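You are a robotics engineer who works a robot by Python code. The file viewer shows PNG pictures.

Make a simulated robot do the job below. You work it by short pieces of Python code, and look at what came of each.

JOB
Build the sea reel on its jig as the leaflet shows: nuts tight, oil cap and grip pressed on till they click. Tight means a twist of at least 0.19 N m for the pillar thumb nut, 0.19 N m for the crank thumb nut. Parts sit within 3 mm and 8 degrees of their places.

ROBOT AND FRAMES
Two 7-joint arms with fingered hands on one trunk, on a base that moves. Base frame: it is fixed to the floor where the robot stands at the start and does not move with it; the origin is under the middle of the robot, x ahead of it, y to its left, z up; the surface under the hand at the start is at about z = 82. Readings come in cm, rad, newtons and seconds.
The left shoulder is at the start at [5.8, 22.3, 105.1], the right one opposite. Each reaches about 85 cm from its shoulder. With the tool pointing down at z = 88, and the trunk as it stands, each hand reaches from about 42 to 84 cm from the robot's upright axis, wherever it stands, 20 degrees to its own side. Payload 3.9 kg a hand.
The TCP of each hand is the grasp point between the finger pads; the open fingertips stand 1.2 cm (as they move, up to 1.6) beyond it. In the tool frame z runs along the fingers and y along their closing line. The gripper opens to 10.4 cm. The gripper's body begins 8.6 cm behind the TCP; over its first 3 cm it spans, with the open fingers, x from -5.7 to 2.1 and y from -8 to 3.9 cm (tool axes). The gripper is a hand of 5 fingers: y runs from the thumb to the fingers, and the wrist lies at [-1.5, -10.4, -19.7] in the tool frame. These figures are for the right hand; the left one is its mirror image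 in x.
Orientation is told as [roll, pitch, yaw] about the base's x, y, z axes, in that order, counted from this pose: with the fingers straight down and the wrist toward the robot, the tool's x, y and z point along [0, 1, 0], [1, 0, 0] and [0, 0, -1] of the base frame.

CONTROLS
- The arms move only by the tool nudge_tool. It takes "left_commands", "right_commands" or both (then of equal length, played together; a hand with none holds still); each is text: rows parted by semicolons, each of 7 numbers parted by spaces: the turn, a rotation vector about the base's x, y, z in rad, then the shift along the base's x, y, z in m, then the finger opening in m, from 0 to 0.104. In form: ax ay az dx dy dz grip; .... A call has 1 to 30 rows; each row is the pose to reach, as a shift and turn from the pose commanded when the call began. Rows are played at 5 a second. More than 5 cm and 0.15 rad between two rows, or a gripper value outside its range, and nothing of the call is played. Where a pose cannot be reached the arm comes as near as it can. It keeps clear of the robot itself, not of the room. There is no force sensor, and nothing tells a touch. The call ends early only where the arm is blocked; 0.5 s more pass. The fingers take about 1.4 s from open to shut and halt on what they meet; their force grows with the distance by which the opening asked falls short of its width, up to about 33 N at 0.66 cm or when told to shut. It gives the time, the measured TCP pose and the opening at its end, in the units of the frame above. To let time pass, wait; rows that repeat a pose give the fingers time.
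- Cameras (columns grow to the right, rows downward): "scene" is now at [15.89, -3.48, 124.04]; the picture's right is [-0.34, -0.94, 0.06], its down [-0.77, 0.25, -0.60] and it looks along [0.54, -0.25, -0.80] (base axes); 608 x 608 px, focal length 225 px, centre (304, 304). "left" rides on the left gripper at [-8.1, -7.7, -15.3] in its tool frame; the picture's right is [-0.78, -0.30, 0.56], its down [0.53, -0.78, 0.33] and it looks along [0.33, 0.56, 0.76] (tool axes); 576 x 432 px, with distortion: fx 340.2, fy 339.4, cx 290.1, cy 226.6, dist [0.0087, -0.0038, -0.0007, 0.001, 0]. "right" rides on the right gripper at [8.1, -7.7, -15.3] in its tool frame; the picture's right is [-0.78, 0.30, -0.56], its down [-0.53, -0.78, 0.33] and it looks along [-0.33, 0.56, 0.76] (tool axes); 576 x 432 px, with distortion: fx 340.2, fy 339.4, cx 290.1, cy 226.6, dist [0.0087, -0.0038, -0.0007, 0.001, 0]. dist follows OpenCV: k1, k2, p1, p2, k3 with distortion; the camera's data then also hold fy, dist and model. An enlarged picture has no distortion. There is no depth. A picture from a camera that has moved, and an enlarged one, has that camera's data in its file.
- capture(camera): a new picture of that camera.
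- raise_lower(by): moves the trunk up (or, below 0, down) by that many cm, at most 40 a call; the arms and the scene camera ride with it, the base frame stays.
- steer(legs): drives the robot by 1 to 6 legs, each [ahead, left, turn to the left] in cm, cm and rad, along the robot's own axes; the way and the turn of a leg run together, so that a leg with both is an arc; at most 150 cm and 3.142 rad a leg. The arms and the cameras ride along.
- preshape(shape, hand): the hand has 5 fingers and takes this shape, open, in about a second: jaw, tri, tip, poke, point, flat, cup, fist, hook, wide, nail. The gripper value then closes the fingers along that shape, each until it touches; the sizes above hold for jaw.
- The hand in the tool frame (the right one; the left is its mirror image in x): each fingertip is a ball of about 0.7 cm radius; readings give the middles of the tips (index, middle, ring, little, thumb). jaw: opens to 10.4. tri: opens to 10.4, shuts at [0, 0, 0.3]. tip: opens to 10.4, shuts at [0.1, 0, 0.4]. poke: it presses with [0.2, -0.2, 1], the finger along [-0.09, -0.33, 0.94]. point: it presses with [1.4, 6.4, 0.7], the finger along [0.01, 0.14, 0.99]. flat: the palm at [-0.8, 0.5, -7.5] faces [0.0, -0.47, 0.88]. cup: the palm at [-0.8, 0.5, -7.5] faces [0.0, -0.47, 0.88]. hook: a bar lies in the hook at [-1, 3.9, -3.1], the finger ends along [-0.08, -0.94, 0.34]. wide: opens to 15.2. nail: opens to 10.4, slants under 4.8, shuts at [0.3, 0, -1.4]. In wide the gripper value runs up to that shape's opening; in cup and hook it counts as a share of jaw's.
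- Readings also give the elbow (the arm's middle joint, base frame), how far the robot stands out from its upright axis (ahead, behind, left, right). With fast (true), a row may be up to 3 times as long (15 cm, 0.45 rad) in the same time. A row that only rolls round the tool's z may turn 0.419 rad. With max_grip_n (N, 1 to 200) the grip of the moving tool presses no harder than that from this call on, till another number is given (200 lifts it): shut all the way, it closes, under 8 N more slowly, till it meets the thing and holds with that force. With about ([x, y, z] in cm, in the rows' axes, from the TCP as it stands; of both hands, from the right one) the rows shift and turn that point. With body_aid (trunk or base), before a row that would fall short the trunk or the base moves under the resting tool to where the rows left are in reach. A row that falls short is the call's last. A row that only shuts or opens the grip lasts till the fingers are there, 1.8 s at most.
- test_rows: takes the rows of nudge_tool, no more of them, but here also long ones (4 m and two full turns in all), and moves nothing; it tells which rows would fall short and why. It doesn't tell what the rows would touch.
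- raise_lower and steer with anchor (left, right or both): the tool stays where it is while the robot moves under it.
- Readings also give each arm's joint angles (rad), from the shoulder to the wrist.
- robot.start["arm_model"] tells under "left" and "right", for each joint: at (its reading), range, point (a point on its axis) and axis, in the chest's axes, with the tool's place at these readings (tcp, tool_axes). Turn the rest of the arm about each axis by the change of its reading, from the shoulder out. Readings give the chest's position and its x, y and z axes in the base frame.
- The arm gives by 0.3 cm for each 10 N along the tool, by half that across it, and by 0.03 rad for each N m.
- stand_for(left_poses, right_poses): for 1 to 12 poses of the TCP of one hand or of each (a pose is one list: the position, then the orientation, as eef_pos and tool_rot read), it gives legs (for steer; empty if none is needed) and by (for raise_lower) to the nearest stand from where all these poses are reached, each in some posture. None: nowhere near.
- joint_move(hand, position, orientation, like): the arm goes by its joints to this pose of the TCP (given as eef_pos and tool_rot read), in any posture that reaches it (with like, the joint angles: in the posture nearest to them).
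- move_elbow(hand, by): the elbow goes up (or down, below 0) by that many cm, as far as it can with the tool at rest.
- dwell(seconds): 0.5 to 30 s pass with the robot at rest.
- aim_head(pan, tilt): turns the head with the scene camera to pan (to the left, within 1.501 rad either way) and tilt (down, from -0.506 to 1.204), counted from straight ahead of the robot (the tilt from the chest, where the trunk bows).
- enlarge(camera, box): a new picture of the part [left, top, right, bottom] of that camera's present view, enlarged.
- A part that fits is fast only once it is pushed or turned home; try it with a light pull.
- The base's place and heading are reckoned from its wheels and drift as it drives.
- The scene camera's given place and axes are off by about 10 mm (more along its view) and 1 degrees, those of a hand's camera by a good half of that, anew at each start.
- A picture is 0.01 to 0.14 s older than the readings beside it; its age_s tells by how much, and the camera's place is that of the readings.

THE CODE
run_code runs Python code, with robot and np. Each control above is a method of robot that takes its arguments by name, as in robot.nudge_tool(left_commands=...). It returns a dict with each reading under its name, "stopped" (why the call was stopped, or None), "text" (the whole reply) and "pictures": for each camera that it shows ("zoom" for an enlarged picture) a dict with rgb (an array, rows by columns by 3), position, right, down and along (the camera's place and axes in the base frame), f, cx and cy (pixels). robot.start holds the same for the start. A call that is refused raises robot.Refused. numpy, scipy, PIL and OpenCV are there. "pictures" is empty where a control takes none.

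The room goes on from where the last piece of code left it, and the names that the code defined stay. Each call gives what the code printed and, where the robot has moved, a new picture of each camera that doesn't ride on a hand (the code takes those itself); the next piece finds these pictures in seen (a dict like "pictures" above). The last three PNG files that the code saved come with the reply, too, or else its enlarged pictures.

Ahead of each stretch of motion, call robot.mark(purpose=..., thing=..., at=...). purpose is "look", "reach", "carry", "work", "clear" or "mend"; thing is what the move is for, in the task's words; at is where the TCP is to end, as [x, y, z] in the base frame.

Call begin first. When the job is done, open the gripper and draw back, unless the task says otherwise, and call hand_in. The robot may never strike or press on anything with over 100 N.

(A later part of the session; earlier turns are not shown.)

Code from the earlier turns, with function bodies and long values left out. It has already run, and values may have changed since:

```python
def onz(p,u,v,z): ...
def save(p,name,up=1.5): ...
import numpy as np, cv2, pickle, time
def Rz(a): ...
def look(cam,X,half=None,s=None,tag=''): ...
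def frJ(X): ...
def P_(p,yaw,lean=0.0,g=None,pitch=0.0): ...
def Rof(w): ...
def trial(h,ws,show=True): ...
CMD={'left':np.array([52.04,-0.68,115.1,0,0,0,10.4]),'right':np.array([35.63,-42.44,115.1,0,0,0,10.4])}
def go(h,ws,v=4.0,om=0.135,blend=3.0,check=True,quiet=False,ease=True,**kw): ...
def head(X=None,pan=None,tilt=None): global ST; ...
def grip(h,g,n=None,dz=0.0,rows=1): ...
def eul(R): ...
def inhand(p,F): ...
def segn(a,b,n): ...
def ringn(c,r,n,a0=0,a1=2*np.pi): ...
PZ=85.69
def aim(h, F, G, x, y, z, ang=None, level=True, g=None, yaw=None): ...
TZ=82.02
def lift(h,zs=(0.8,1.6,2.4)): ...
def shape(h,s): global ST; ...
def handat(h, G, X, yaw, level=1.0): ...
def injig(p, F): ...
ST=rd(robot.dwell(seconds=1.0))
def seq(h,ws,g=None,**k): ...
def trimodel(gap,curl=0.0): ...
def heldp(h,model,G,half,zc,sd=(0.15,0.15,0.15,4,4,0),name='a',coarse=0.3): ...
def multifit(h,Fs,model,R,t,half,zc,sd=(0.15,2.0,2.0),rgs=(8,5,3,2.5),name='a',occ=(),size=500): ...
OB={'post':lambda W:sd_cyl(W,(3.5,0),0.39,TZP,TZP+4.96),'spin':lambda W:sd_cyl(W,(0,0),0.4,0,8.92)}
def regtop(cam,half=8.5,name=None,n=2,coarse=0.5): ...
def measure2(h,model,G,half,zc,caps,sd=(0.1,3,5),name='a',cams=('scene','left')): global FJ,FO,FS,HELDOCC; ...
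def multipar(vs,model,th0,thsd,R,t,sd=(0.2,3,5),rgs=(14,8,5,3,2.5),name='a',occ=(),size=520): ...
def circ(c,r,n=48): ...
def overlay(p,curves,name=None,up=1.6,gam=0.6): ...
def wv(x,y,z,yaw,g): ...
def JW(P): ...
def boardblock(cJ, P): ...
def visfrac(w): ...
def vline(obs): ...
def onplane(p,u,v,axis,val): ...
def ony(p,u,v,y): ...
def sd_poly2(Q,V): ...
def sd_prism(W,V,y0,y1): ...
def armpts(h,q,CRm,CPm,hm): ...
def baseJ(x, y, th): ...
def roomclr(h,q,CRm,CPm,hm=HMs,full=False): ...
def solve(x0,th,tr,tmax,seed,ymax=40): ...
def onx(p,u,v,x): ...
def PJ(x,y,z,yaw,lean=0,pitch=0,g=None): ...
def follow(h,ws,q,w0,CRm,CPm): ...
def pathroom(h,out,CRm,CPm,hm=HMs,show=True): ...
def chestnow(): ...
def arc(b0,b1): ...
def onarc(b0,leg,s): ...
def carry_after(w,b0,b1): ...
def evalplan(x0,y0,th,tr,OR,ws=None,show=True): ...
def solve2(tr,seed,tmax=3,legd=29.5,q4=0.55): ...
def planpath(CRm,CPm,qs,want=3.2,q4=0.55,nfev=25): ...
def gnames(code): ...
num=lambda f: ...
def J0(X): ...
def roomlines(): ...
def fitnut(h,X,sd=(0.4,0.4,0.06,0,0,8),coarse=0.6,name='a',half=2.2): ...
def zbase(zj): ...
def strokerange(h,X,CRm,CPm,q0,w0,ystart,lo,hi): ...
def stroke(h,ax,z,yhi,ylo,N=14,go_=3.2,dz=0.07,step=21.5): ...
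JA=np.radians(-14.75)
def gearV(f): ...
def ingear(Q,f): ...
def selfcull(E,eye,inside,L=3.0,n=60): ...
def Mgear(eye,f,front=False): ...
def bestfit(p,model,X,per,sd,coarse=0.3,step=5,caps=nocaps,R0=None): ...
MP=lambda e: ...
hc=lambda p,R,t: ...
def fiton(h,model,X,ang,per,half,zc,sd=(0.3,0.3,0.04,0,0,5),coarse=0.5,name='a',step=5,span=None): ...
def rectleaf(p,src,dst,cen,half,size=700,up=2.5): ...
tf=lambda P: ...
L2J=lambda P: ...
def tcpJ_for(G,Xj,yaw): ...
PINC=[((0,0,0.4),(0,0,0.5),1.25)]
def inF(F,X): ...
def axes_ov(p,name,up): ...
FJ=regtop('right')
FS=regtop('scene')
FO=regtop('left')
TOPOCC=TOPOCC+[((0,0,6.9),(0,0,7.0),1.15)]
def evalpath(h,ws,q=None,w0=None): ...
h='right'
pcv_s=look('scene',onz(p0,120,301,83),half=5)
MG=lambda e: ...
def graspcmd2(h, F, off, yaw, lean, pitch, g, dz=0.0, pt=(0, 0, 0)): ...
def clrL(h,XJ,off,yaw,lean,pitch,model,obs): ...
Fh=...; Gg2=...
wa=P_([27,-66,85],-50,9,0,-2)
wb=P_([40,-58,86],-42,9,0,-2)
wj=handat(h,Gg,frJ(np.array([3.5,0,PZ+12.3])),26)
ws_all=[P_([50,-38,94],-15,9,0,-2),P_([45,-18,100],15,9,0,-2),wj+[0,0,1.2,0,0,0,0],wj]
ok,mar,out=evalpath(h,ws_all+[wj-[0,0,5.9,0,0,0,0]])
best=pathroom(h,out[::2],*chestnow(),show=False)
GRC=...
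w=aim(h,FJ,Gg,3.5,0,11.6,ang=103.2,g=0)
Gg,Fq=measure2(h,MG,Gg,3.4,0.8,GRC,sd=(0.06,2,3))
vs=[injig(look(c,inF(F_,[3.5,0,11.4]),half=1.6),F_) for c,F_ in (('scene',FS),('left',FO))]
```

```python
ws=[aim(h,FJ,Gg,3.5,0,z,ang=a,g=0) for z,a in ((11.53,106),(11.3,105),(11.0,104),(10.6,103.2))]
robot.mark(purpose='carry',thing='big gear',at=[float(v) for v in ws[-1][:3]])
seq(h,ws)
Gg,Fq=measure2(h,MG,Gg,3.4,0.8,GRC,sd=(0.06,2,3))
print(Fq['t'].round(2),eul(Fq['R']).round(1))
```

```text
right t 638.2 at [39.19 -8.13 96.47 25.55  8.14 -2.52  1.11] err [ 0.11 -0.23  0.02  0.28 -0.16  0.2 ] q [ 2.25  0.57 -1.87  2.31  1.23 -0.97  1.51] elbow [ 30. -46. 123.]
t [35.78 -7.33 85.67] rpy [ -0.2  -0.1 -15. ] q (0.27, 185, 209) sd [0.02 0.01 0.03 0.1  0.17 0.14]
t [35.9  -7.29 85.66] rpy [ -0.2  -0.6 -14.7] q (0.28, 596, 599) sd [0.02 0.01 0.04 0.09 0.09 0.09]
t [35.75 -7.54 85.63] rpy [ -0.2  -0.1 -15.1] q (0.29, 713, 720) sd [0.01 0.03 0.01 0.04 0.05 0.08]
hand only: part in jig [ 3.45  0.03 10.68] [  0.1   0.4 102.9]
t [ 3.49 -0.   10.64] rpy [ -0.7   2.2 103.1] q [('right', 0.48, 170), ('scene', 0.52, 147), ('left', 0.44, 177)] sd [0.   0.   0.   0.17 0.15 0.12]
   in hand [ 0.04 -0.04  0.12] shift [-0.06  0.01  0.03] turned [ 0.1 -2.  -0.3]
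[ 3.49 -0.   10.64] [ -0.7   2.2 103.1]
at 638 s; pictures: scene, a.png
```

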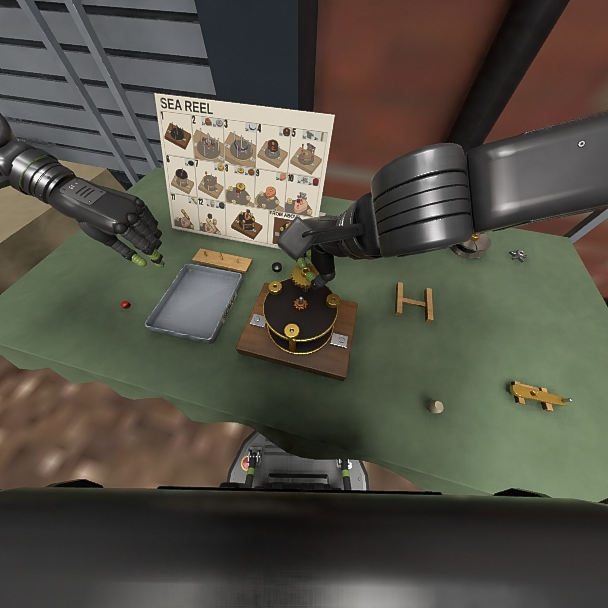

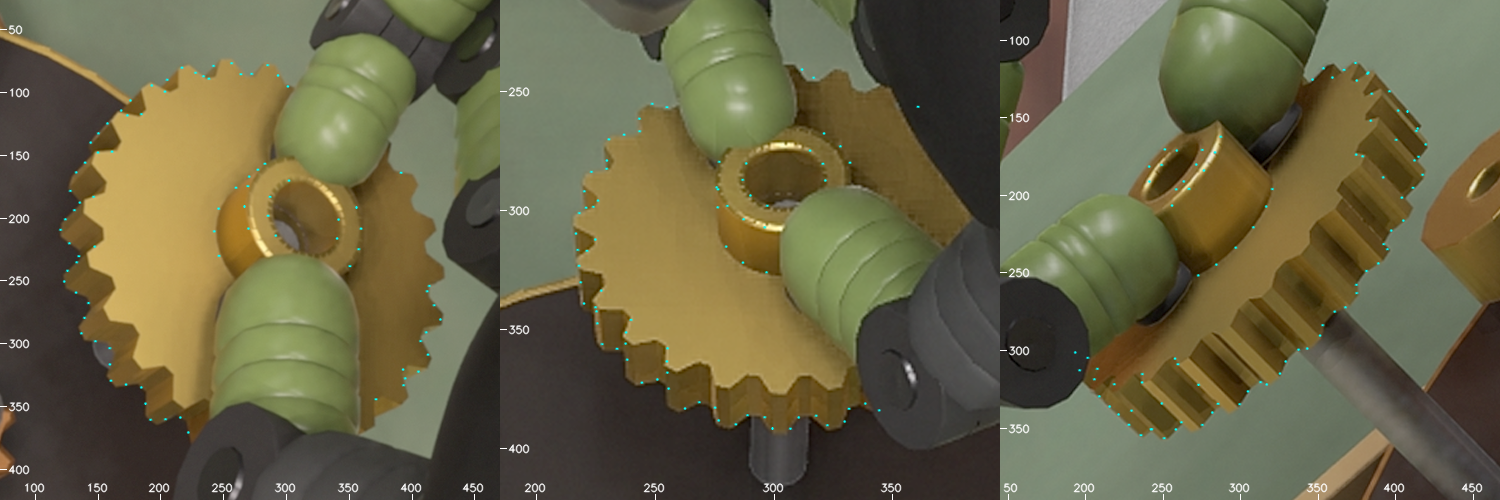

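```python
ws=[aim(h,FJ,Gg,3.5,0,z,ang=103.2,level=l,g=0) for z,l in ((10.2,0.3),(9.6,0.5),(9.0,0.5),(8.4,0.5),(7.9,0.5),(7.5,0.5))]
robot.mark(purpose='carry',thing='big gear',at=[float(v) for v in ws[-1][:3]])
seq(h,ws)
Gg,Fq=measure2(h,MG,Gg,3.6,0.8,GRC,sd=(0.06,2,3))
print(Fq['t'].round(2),eul(Fq['R']).round(1))
save(look('left',inF(FO,[2.5,0,9]),half=4),'b',1.5)
save(look('right',inF(FJ,[1.1,0,7.3]),half=1.8),'c',1.5)
```

```text
right t 639.7 at [39.17 -8.26 93.38 25.61  8.94 -2.86  1.11] err [ 0.09 -0.35  0.08  0.31 -0.49  0.02] q [ 2.18  0.57 -1.92  2.34  1.08 -0.95  1.59] elbow [ 30. -46. 121.]
t [35.77 -7.37 85.72] rpy [ -0.2  -0.1 -15.2] q (0.46, 200, 211) sd [0.02 0.01 0.03 0.1  0.17 0.12]
t [35.89 -7.29 85.69] rpy [ -0.2  -0.6 -14.7] q (0.28, 582, 592) sd [0.02 0.01 0.04 0.09 0.09 0.09]
t [35.75 -7.49 85.69] rpy [ -0.2  -0.2 -15.1] q (0.26, 635, 637) sd [0.01 0.03 0.01 0.05 0.06 0.09]
hand only: part in jig [3.55 0.04 7.47] [ -0.7   1.2 103.5]
t [3.5  0.03 7.52] rpy [ -0.4   0.4 103.3] q [('right', 0.33, 165), ('scene', 0.52, 140), ('left', 0.3, 177)] sd [0.   0.   0.01 0.2  0.17 0.13]
   in hand [ 0.07 -0.08  0.07] shift [ 0.03 -0.04 -0.05] turned [-0.1  0.8  0.2]
[3.5  0.03 7.52] [ -0.4   0.4 103.3]
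at 640 s; pictures: scene, a.png, b.png, c.png
```

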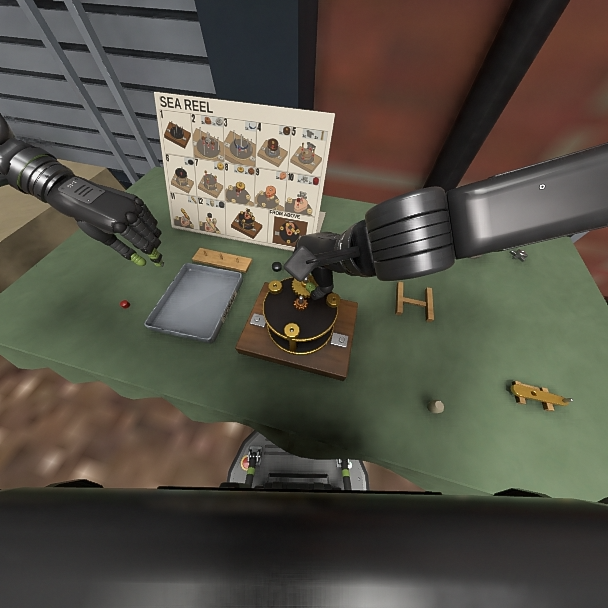

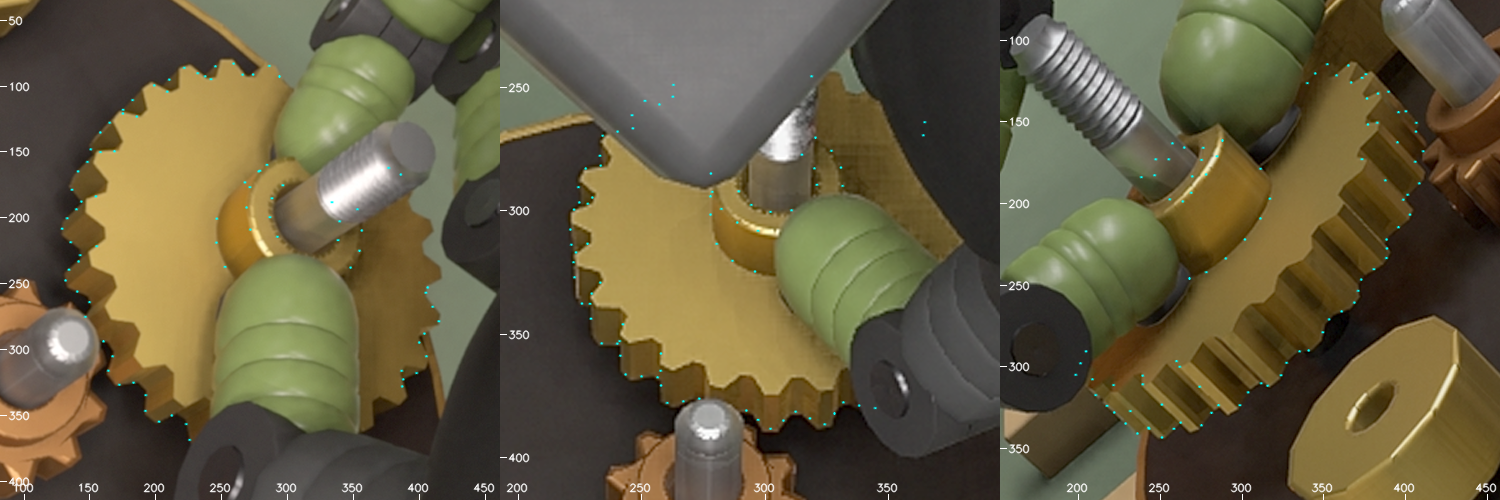

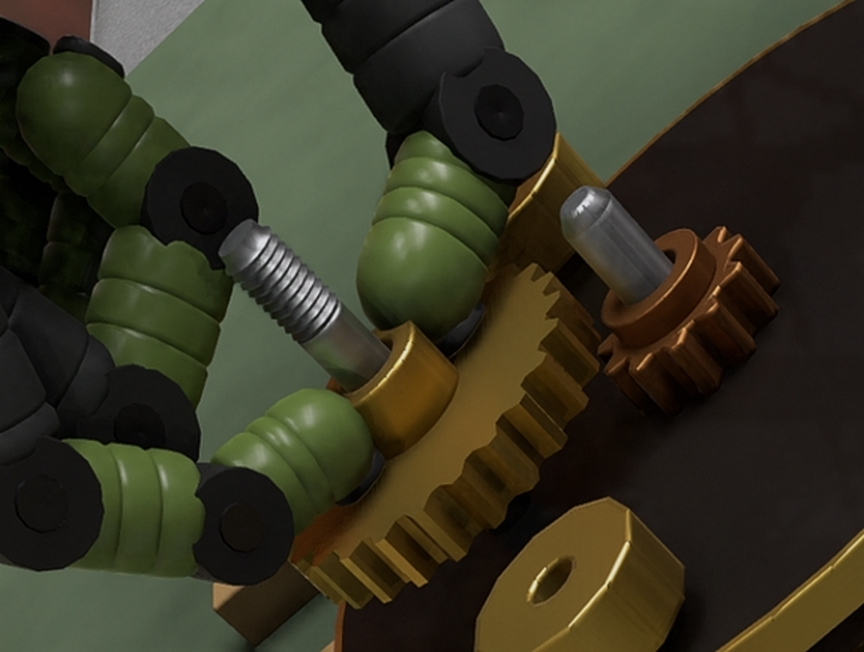

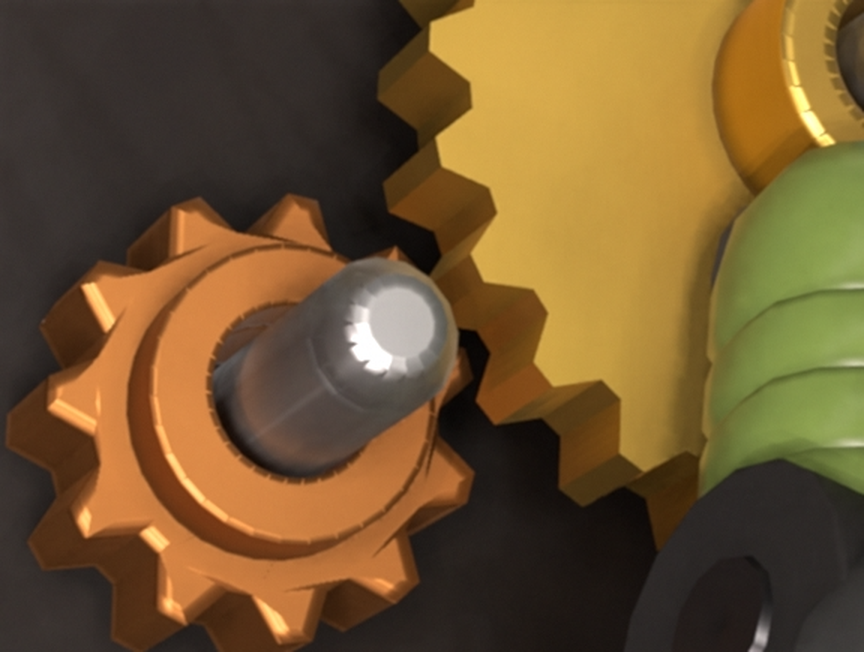

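```python
ws=[aim(h,FJ,Gg,3.52,0,z,ang=103.2,level=0.5,g=0) for z in (7.25,7.0,6.75,6.5)]
robot.mark(purpose='carry',thing='big gear',at=[float(v) for v in ws[-1][:3]])
seq(h,ws)
Gg,Fq=measure2(h,MG,Gg,3.6,0.8,GRC,sd=(0.06,2,3))
print(Fq['t'].round(2),eul(Fq['R']).round(1))
save(look('left',inF(FO,[2.5,0,8.5]),half=4),'b',1.5)
```

```text
right t 641.0 at [39.13 -8.33 92.25 25.61  9.4  -2.81  1.11] err [ 0.03 -0.38 -0.03  0.46 -0.31 -0.01] q [ 2.15  0.58 -1.93  2.34  1.04 -0.95  1.61] elbow [ 31. -47. 120.]
t [35.67 -7.34 85.67] rpy [ -0.1  -0.1 -15.2] q (0.25, 205, 222) sd [0.02 0.02 0.02 0.11 0.16 0.12]
t [35.89 -7.29 85.68] rpy [ -0.2  -0.7 -14.7] q (0.28, 577, 606) sd [0.02 0.01 0.04 0.09 0.09 0.09]
t [35.75 -7.52 85.66] rpy [ -0.2  -0.2 -15.1] q (0.45, 655, 657) sd [0.01 0.03 0.01 0.05 0.06 0.09]
hand only: part in jig [ 3.5  -0.01  6.48] [ -0.2   0.1 103.3]
t [ 3.5  -0.    6.48] rpy [ -0.4   0.2 103.2] q [('right', 0.47, 147), ('scene', 0.54, 122), ('left', 0.49, 129)] sd [0.01 0.   0.01 0.24 0.21 0.14]
   in hand [ 0.08 -0.07  0.07] shift [0.   0.01 0.01] turned [-0.2 -0.2  0.1]
[ 3.5  -0.    6.48] [ -0.4   0.2 103.2]
at 641 s; pictures: scene, a.png, b.png
```

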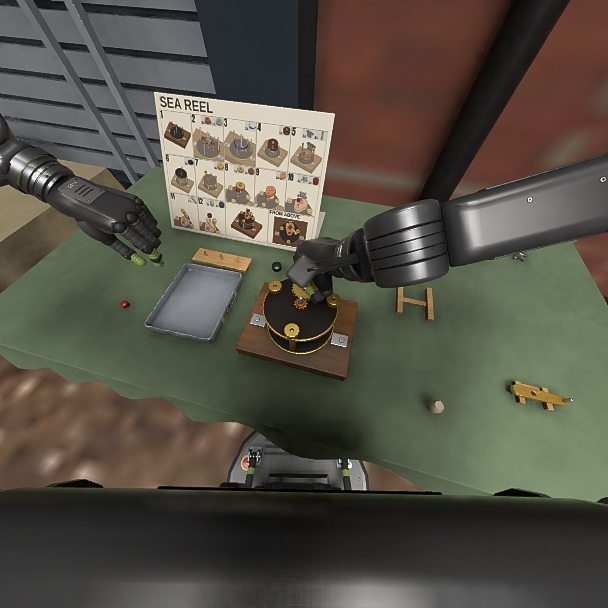

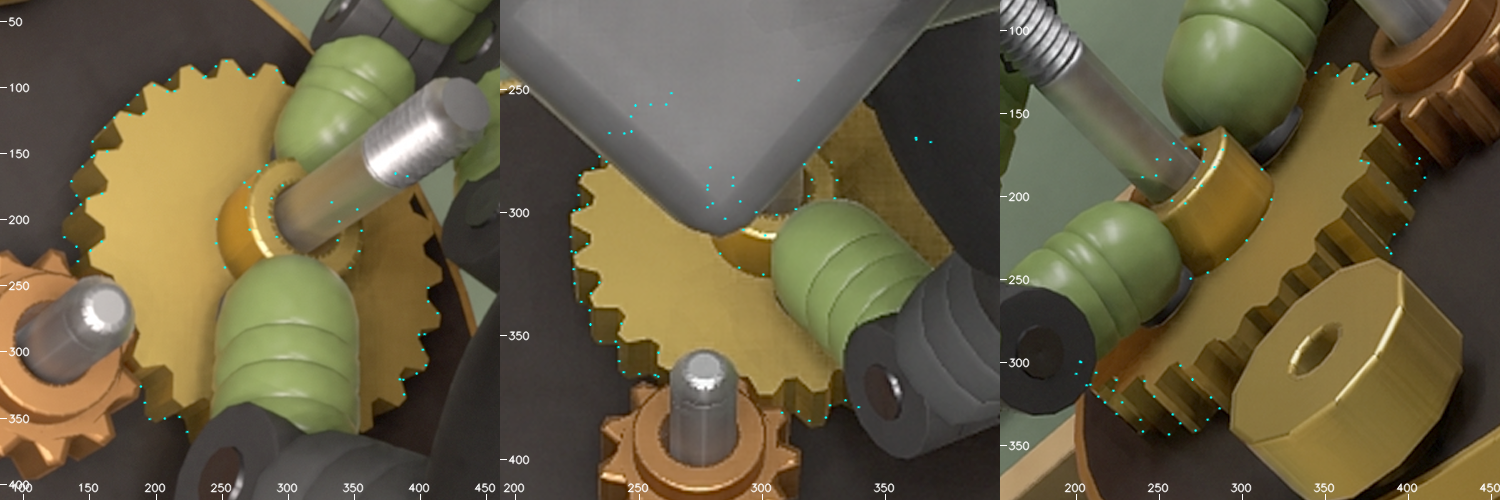

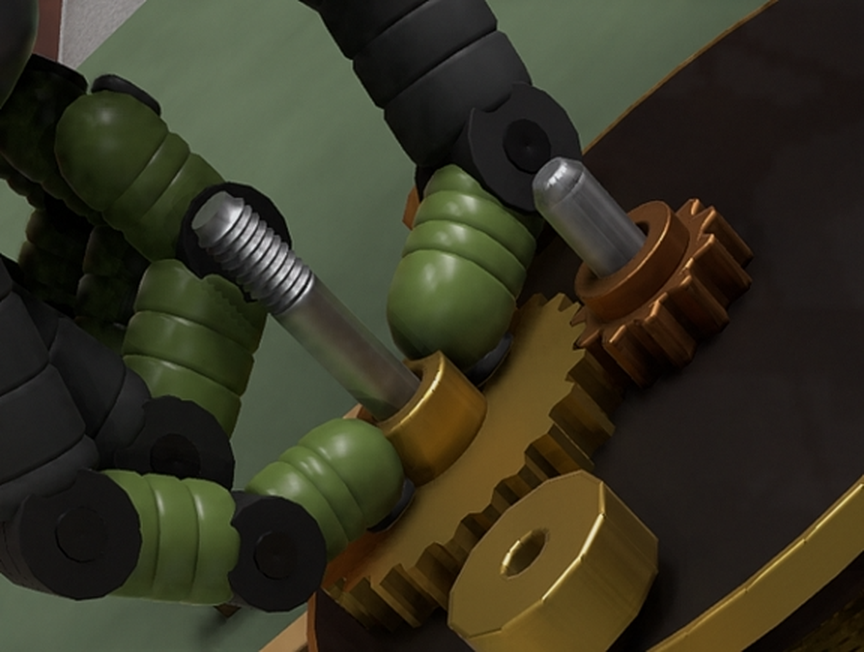

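```python
wa=CMD[h].copy()
robot.mark(purpose='clear',thing='big gear',at=[float(wa[0]),float(wa[1]),float(wa[2]+7)])
wb=wa.copy(); wb[6]=2.7
ups=[]
for dz in (0.7,2.0,3.6,5.4,7.0):
    u_=wb.copy(); u_[2]+=dz; ups.append(u_)
seq(h,[wb]+ups)
FJ=regtop('right'); FS=regtop('scene'); FO=regtop('left')
G_,Fp=multifit('right',{'right':FJ,'scene':FS,'left':FO},MG,Rz(np.radians(103.2)),np.array([3.5,0,6.45]),3.6,0.6,sd=(0.1,2,4),occ=TOPOCC+[((0,0,7.6),(0,0,8.6),0.42),((3.5,0,8),(3.5,0,11.2),0.4)])
save(pcv_s,'b',1.4)
```

```text
right t 643.4 at [39.11 -8.28 99.34 25.61  9.45 -2.81  2.85] err [ 0.01 -0.33  0.06  0.46 -0.25 -0.01] q [ 2.3   0.6  -1.84  2.29  1.33 -0.95  1.45] elbow [ 28. -47. 124.]
t [35.74 -7.45 85.78] rpy [ -0.1  -0.1 -15.1] q (0.28, 272, 288) sd [0.02 0.01 0.03 0.11 0.16 0.1 ]
t [35.89 -7.3  85.59] rpy [ -0.2  -0.5 -14.7] q (0.51, 680, 691) sd [0.02 0.01 0.04 0.09 0.09 0.1 ]
t [35.71 -7.5  85.69] rpy [ -0.2  -0.3 -15. ] q (0.3, 695, 725) sd [0.01 0.03 0.01 0.05 0.05 0.08]
t [3.51 0.   6.45] rpy [  0.4  -0.2 102.9] q [('right', 0.54, 221), ('scene', 0.29, 250), ('left', 0.46, 196)] sd [0.   0.   0.   0.16 0.14 0.11]
at 643 s; pictures: scene, a.png, b.png
```

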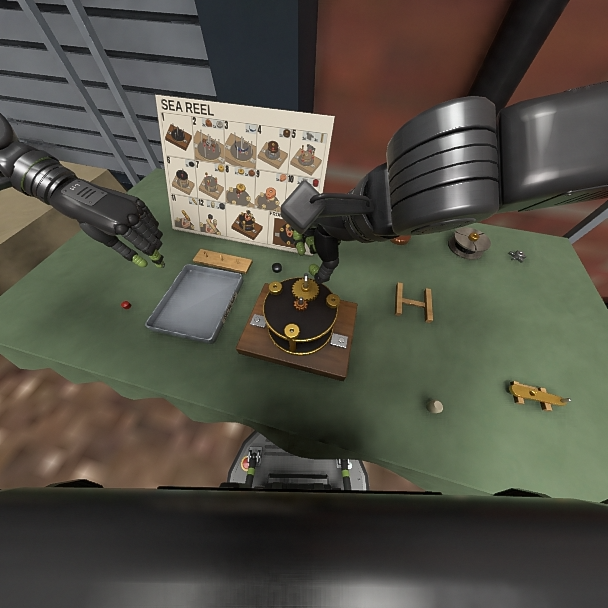

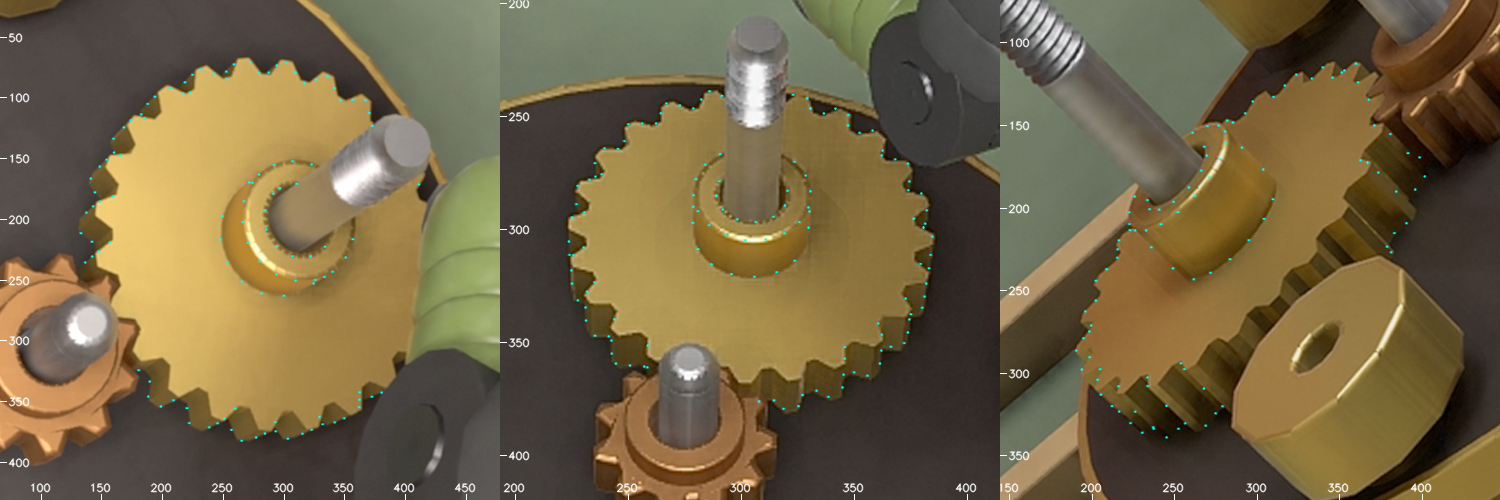

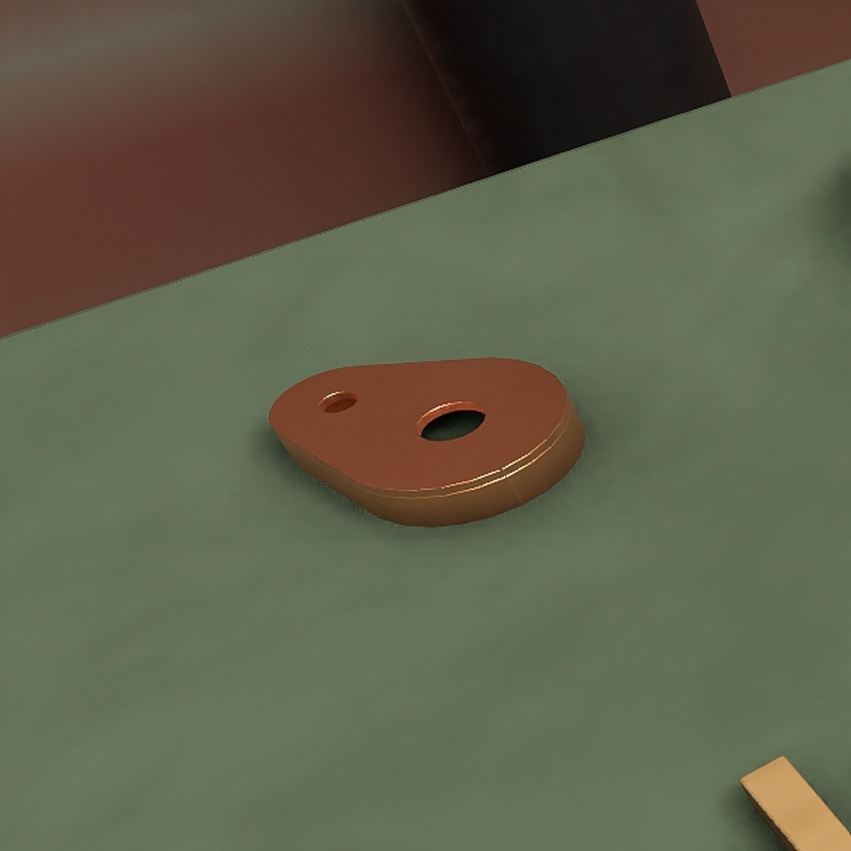

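```python
TOPOCC=TOPOCC+[((3.5+1.8*np.cos(a),1.8*np.sin(a),6.8),(3.5+1.8*np.cos(a+0.8),1.8*np.sin(a+0.8),6.8),0.65) for a in np.arange(8)*np.pi/4]+[((3.5,0,6.9),(3.5,0,7.4),0.85)]
def eggV(R1,R2,D,n1=28,n2=14):
    b=np.arccos((R1-R2)/D)
    A=np.linspace(b,2*np.pi-b,n1); B=np.linspace(-b,b,n2)
    return np.r_[np.c_[R1*np.cos(A),R1*np.sin(A)],np.c_[D+R2*np.cos(B),R2*np.sin(B)]]
def Mcov(eye,f):
    V=eggV(f['R1'],f['R2'],f['D']); n=len(V); E=[]
    for i in range(n):
        a,b=V[i],V[(i+1)%n]; e=b-a; vis=np.array([e[1],-e[0]])@(eye[:2]-a)>0
        m=12 if i in (27,41) else 2
        E.append(segn([*a,f['H']],[*b,f['H']],m)) if not vis or f.get('front',1) else None
        if vis: E.append(segn([*a,0],[*b,0],m))
    E+=[ringn((0,0,f['H']),f['r1'],30),ringn((f['D'],0,f['H']),f['r2'],20)]
    return E
CV=dict(R1=3.0,R2=1.65,D=3.5,H=1.55,r1=0.92,r2=0.5)
A_=onz(pcv_s,451/1.4,421/1.4,TZ+1.55); B_=onz(pcv_s,337/1.4,402/1.4,TZ+1.55)
a0=np.degrees(np.arctan2(*(B_-A_)[[1,0]])); print(A_,B_,np.linalg.norm(B_-A_),a0)
Fm=multipar([pcv_s],Mcov,CV,dict(R1=0.1,R2=0.1,H=0.2,r1=0.1,r2=0.05),Rz(np.radians(a0)),np.r_[A_[:2],TZ],sd=(0.1,1,5),rgs=(10,6,4,3,2.5),name='a',size=800)
```

```text
[ 66.361 -36.073  83.57 ] [ 69.673 -34.861  83.57 ] 3.526533909583392 20.09711468916069
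t [ 66.37 -36.07  82.02] rpy [-0.3 -0.4 20. ] q [('scene', 0.21, 201)] sd [0.08 0.03 0.06 0.43 0.31 0.51]
{'R1': 3.01, 'R2': 1.71, 'H': 1.522, 'r1': 0.813, 'r2': 0.456}
at 643 s; pictures: a.png
```

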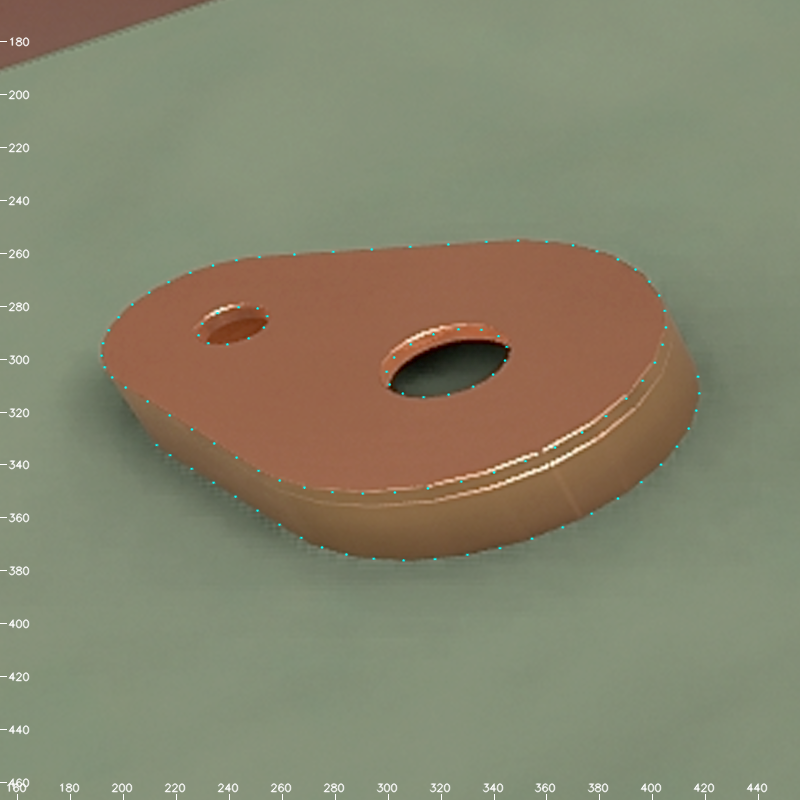

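```python
CV.update(R1=3.0,R2=1.7,H=1.55,r1=0.86,r2=0.48)
MC=lambda e: Mcov(e,CV)
Xc=np.array([66.4,-36.1,TZ])+Rz(np.radians(20))@np.array([1.02,0,0])
wh=wv(Xc[0],Xc[1]+0.3,TZ+6.5,20,2.7)
ws=[P_([46,-16,99],24,6,2.7,-2),wv(64,-33,91,20,2.7),wh]
ok,mar,out=evalpath(h,ws+[wh-[0,0,5.3,0,0,0,0]]); best=pathroom(h,out[::2],*chestnow(),show=False)
print(ok,mar.round(2),best['board'],best['wall'],trial(h,ws+[wh-[0,0,5.3,0,0,0,0]],show=False)[1][:200])
robot.mark(purpose='reach',thing='gear cover',at=[float(v) for v in wh[:3]])
go(h,ws,blend=6)
shape(h,'tri')
pcv_r=look('right',np.array([Xc[0],Xc[1],TZ+1]),half=5)
Fm=multipar([pcv_r],Mcov,CV,dict(R1=0.05,R2=0.05,H=0.1,r1=0.1,r2=0.05),Rz(np.radians(20)),np.r_[66.5,-36.1,TZ],sd=(0.3,0.7,3),rgs=(30,20,10,6,4,3,2.5),name='a',size=800)
```

```text
True [0.67 1.04 0.55 0.24 1.12 1.06 1.6 ] (12.1, 'hand', [22.0, -11.0, 95.0]) (16.9, 'hand', [38.0, -19.0, 86.0]) every row is in reach
right t 646.3 at [ 67.43 -35.73  88.53  20.68  -0.17   0.06   2.85] err [ 0.07 -0.28  0.01  0.68 -0.17  0.06] q [ 1.88  0.75 -1.94  1.22  1.74 -0.75  0.07] elbow [ 29. -51. 113.]
   tips [[0.25, 2.08, -1.39], [-0.91, -0.35, -4.75], [-2.49, -0.72, -5.62], [-3.62, -0.79, -6.17], [0.21, -2.18, -1.45]] chest [1.82, -7.24, 109.33]
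t [ 66.31 -36.15  82.08] rpy [-0.3 -0.3 19.9] q [('right', 0.25, 195)] sd [0.06 0.03 0.13 0.36 0.38 0.31]
{'R1': 3.001, 'R2': 1.708, 'H': 1.562, 'r1': 0.842, 'r2': 0.452}
at 647 s; pictures: scene, a.png
```

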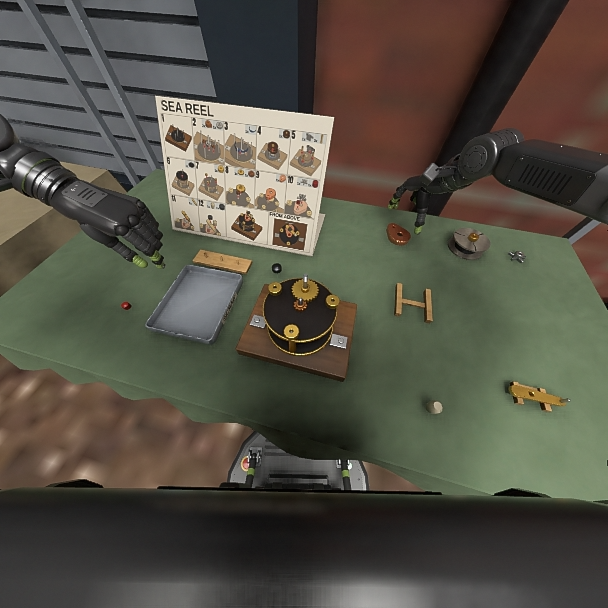

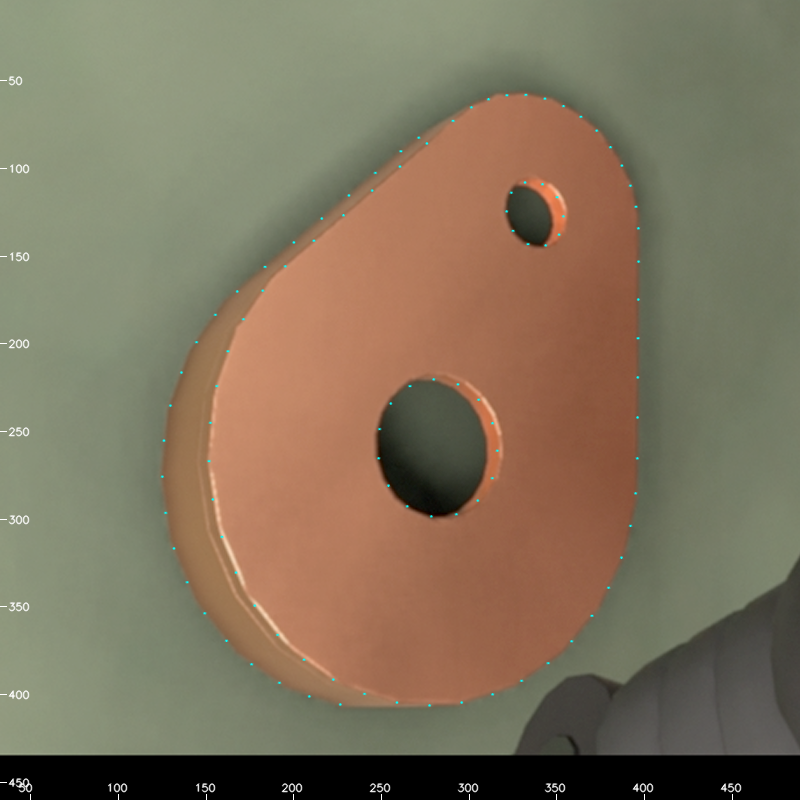

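```python
CV.update(R1=3.0,R2=1.705,H=1.56,r1=0.85,r2=0.46)
Fm['cmd']=pcv_r['cmd'][h].copy(); Fm['t']=Fm['t']+np.array([0.04,0.02,0]); Fm['t'][2]=TZ; Fm['R']=Rz(np.radians(19.9))
yawc=19.9-0.6
w2=graspcmd2(h,Fm,(0,0,1.22),yawc,0,-1,9.5,pt=(1.02,0,0)); print(w2.round(2))
wm=w2.copy(); wm[2]+=2.0; wm[6]=10.2
robot.mark(purpose='reach',thing='gear cover',at=[float(v) for v in w2[:3]])
go(h,[wm,w2],v=2.0,blend=1)
Fc2=fiton(h,MC,Fm['t'],19.9,360,5,0.8,sd=(0.2,0.2,0.04,0,0,2),coarse=0.3,span=3)
Gc=inhand(Fc2['views'][0],Fc2); print((Gc[0]@np.array([1.02,0,0])+Gc[1]).round(2),np.round(Gc[0],3))
```

```text
[ 67.26 -35.41  83.28  19.3    0.    -1.     9.5 ]
right t 648.5 at [ 67.33 -35.62  83.4   20.    -0.23  -0.97   9.48] err [ 0.07 -0.21  0.12  0.7  -0.23  0.03] q [ 1.81  0.74 -1.98  1.23  1.7  -0.63  0.12] elbow [ 30. -51. 111.]
   tips [[0.8, 5.34, 0.35], [-0.87, 5.5, 0.31], [-2.49, -0.72, -5.62], [-3.62, -0.79, -6.17], [0.1, -5.53, 0.31]] chest [1.7, -7.12, 109.32]
t [ 66.33 -36.06  82.05] rpy [ 0.   0.  19.1] q (0.5, 172, 194) sd [0.02 0.01 0.03 0.   0.   0.39]
part [ 66.33 -36.06  82.05] [ 0.   0.  19.1] (0.5, 172, 194) in tool [ 0.01 -1.14  1.22]
[-0.01 -0.12  1.24] [[-0.015  1.    -0.003]
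 [ 1.     0.015  0.016]
 [ 0.016 -0.003 -1.   ]]
at 648 s; pictures: scene, a.png
```

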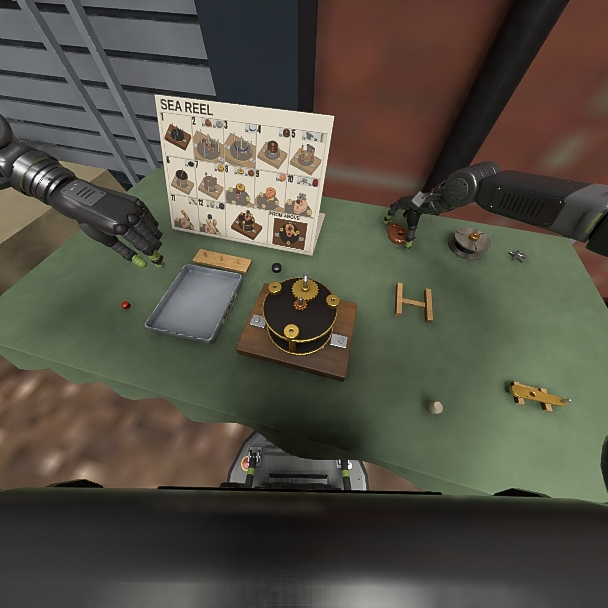

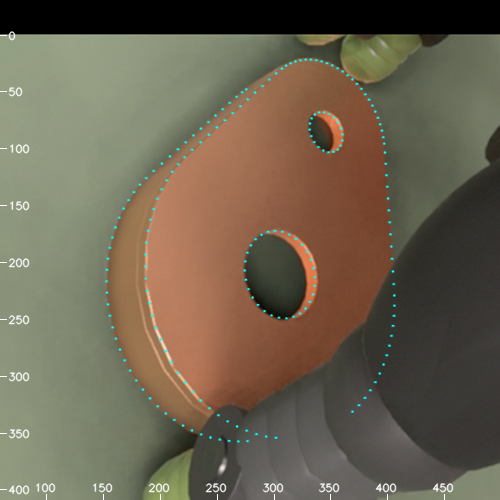

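```python
grip(h,0,12,rows=2)
robot.mark(purpose='carry',thing='gear cover',at=[float(CMD[h][0]),float(CMD[h][1]),float(CMD[h][2]+2.2)])
lift(h,(0.7,1.4,2.2))
print(ST['right_finger_gap'],ST['right_fingertips'])
Gc=heldp(h,MC,Gc,5.5,0.8,sd=(0.2,0.2,0.15,3,3,3))
```

```text
right t 650.7 at [ 67.33 -35.62  83.4   19.88  -0.17  -0.8    7.78] err [ 0.07 -0.21  0.12  0.58 -0.17  0.2 ] q [ 1.81  0.74 -1.98  1.23  1.7  -0.63  0.12] elbow [ 30. -51. 111.]
   tips [[0.86, 4.54, 0.45], [-0.94, 4.48, 0.5], [-2.49, -0.59, -6.51], [-3.54, -0.69, -6.78], [-0.03, -4.61, 0.29]] chest [1.7, -7.14, 109.33]
right t 651.8 at [ 67.29 -35.66  85.55  19.94  -0.06  -0.92   7.78] err [ 0.03 -0.25  0.07  0.64 -0.06  0.08] q [ 1.84  0.76 -1.97  1.24  1.7  -0.67  0.12] elbow [ 30. -51. 112.]
   tips [[0.86, 4.54, 0.45], [-0.94, 4.48, 0.5], [-2.44, -0.44, -6.6], [-3.72, -0.65, -7.1], [-0.03, -4.61, 0.29]] chest [1.71, -7.13, 109.32]
7.78 [[0.86, 4.54, 0.45], [-0.94, 4.48, 0.5], [-2.44, -0.44, -6.6], [-3.72, -0.65, -7.1], [-0.03, -4.61, 0.29]]
t [ 66.28 -36.03  84.33] rpy [-0.4 -0.5 20. ] q (0.27, 155, 163) sd [0.05 0.02 0.07 0.62 0.55 0.49]
in hand [ 0.03 -1.07  1.11] turned [-0.6 -0.4 -0.9]
at 652 s; pictures: scene, a.png
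```

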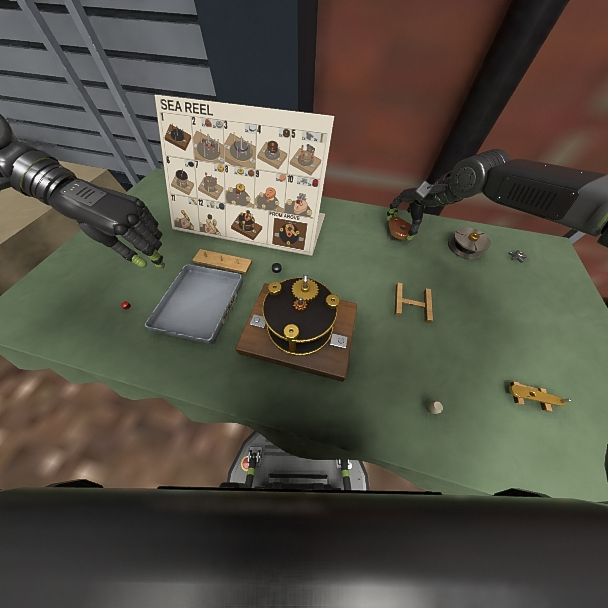

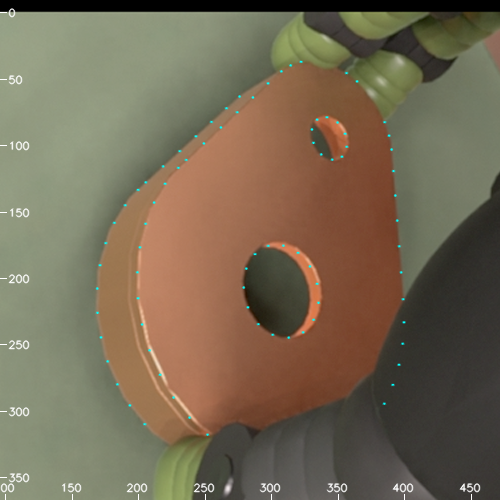

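```python
wj=handat(h,Gc,frJ(np.array([3.5,0,PZ+11.9])),165); wj[6]=0
# turn so that the cover's axis is at 180 deg in the jig frame
angJ=eul(Rz(-JA)@Rof(wj)@Gc[0])[2]; print(angJ)
wj=handat(h,Gc,frJ(np.array([3.5,0,PZ+11.9])),165+((180-angJ+180)%360-180)-0.5); wj[6]=0; print(wj.round(2))
for g in (7.8,9.0):
    print(clrL(h,[3.5,0,6.45],Gc[1],wj[3],wj[4],wj[5],trimodel(g),OB))
ws_all=[P_([63,-33,92],40,0,0,-1),P_([50,-22,99.5],105,0,0,-1),wj+[1.5,-1.5,1.3,-12,0,0,0],wj]
ok,mar,out=evalpath(h,ws_all+[wj-[0,0,5.5,0,0,0,0]]); best=pathroom(h,out[::2],*chestnow(),show=False)
t_=trial(h,ws_all+[wj-[0,0,5.5,0,0,0,0]],show=False)[1][:200]
print(ok,mar.round(2),best['board'],best['prop'],t_)
assert t_.startswith('every') and best['board'][0]>4
robot.mark(purpose='carry',thing='gear cover',at=[float(v) for v in wj[:3]])
go(h,ws_all,v=3.5,blend=5)
CVC=[((0,0,0.8),(3.5,0,0.8),0.8)]+[((2.2*np.cos(a),2.2*np.sin(a),0.8),(2.2*np.cos(a+0.8),2.2*np.sin(a+0.8),0.8),0.85) for a in np.arange(8)*np.pi/4]+[((1,s*1.9,0.8),(4,s*0.8,0.8),0.85) for s in (-1,1)]+[((4.4,-0.5,0.8),(4.4,0.5,0.8),0.85)]
Gc,Fq=measure2(h,MC,Gc,5.5,0.8,CVC,sd=(0.15,2,2))
print(Fq['t'].round(2),eul(Fq['R']).round(1))
```

```text
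179.77066897481242
[ 38.14  -7.9   98.71 164.73   0.25  -0.33   0.  ]
[(1.01, 'spin:0'), (1.61, 'nF:1'), (1.66, 'post:11'), (3.09, 'nL:10'), (4.19, 'nR:0')]
[(1.16, 'nF:1'), (1.56, 'spin:1'), (1.66, 'post:11'), (3.09, 'nL:10'), (4.6, 'nR:0')]
True [1.07 0.68 0.62 0.98 0.47 0.31 1.4 ] (13.0, 'hand', [23.0, -13.0, 97.0]) (20.5, 'hand', [21.0, -12.0, 98.0]) every row is in reach
right t 656.3 at [ 38.14  -8.1   98.83 165.18   0.29  -0.52   7.76] err [ 0.   -0.2   0.12  0.46  0.04 -0.19] q [ 1.87  0.27 -1.51  1.5   2.4  -1.72 -1.56] elbow [ 37. -37. 114.]
   tips [[0.93, 4.4, 0.41], [-0.93, 4.41, 0.35], [-2.44, -0.44, -6.6], [-3.72, -0.65, -7.1], [-0.03, -4.61, 0.29]] chest [1.79, -7.11, 109.19]
t [35.73 -7.42 85.79] rpy [ -0.2  -0.4 -14. ] q (0.29, 402, 402) sd [0.02 0.01 0.03 0.07 0.11 0.11]
t [35.89 -7.29 85.67] rpy [ -0.3  -0.6 -14.7] q (0.27, 569, 575) sd [0.02 0.01 0.04 0.09 0.09 0.1 ]
t [35.72 -7.49 85.7 ] rpy [ -0.2  -0.3 -15. ] q (0.26, 671, 673) sd [0.01 0.03 0.01 0.05 0.06 0.08]
hand only: part in jig [ 3.68 -0.25 11.79] [ -0.2  -0.6 179.1]
t [ 3.66 -0.21 11.69] rpy [  0.3   0.2 179.4] q [('right', 0.53, 155), ('scene', 0.76, 61), ('left', 0.64, 173)] sd [0.01 0.01 0.   0.13 0.11 0.23]
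   in hand [-0.01 -1.05  1.21] shift [-0.04  0.02  0.1 ] turned [ 0.8  0.6 -0.2]
[ 3.66 -0.21 11.69] [  0.3   0.2 179.4]
at 656 s; pictures: scene, a.png
```

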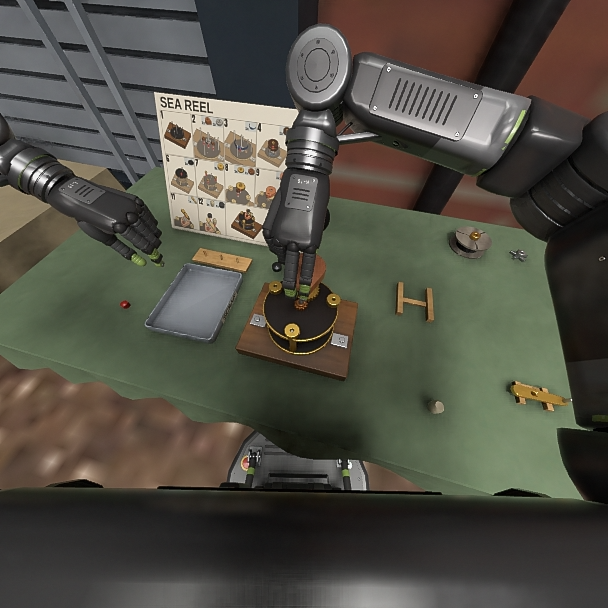

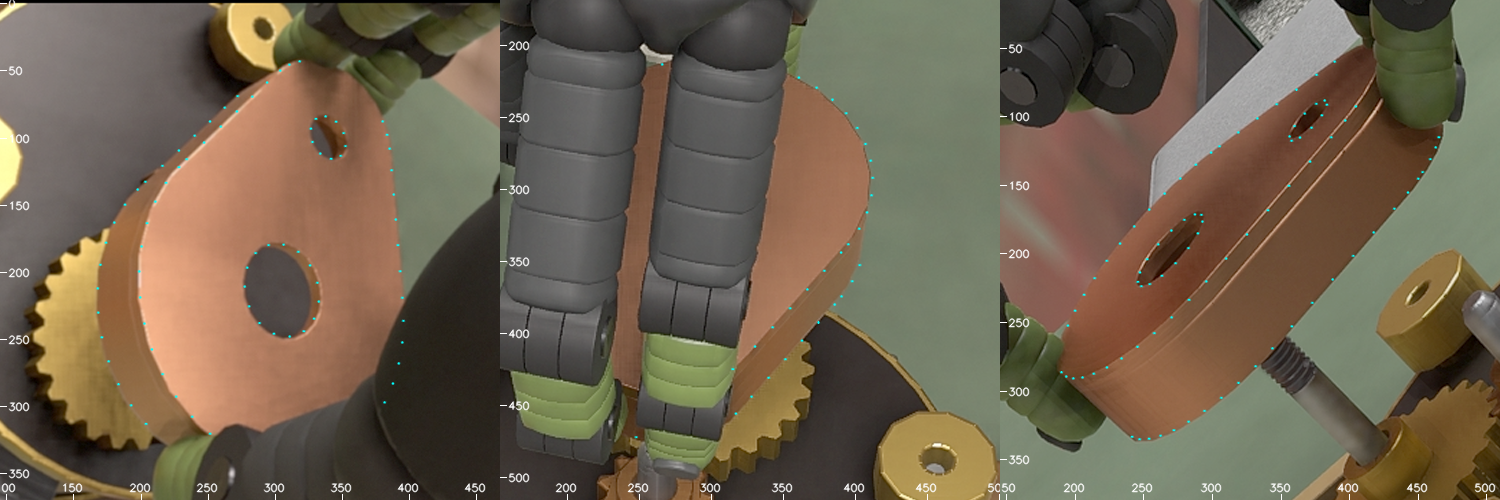

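```python
ws=[aim(h,FJ,Gc,3.5,0,z,ang=180,g=0) for z in (11.2,10.4,9.5,8.6,7.9)]
robot.mark(purpose='carry',thing='gear cover',at=[float(v) for v in ws[-1][:3]])
seq(h,ws)
Gc,Fq=measure2(h,MC,Gc,5.5,0.8,CVC,sd=(0.1,2,2))
print(Fq['t'].round(2),eul(Fq['R']).round(1),'small hole',(Fq['R']@np.array([3.5,0,1.4])+Fq['t']).round(2))
p=injig(look('right',inF(FJ,[0,0,9.2]),half=1.5),FJ); overlay(p,[(circ([0,0,8.92],0.25),(0,255,0))],'b',up=1.3)
```

```text
right t 657.7 at [ 38.08  -7.88  94.98 165.53  -0.06  -0.69   7.76] err [ 0.02 -0.18  0.06  0.15  0.03 -0.17] q [ 1.81  0.28 -1.54  1.53  2.34 -1.66 -1.59] elbow [ 37. -37. 112.]
t [35.81 -7.32 85.73] rpy [ -0.1  -0.5 -14. ] q (0.46, 403, 417) sd [0.02 0.01 0.02 0.07 0.1  0.11]
t [35.89 -7.28 85.66] rpy [ -0.3  -0.6 -14.7] q (0.27, 549, 551) sd [0.02 0.01 0.04 0.09 0.09 0.09]
t [35.72 -7.45 85.73] rpy [ -0.3  -0.3 -15.1] q (0.28, 586, 591) sd [0.01 0.03 0.02 0.06 0.06 0.09]
hand only: part in jig [ 3.48 -0.01  7.88] [  0.1  -0.1 179.8]
t [ 3.48 -0.    7.86] rpy [  0.   -0.2 179.8] q [('right', 0.5, 155), ('scene', 0.48, 59), ('left', 0.52, 171)] sd [0.01 0.01 0.01 0.14 0.13 0.22]
   in hand [-0.01 -1.06  1.24] shift [-0.   -0.    0.02] turned [-0.1 -0.  -0.1]
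[ 3.48 -0.    7.86] [  0.   -0.2 179.8] small hole [-0.01  0.01  9.27]
at 658 s; pictures: scene, a.png, b.png
```

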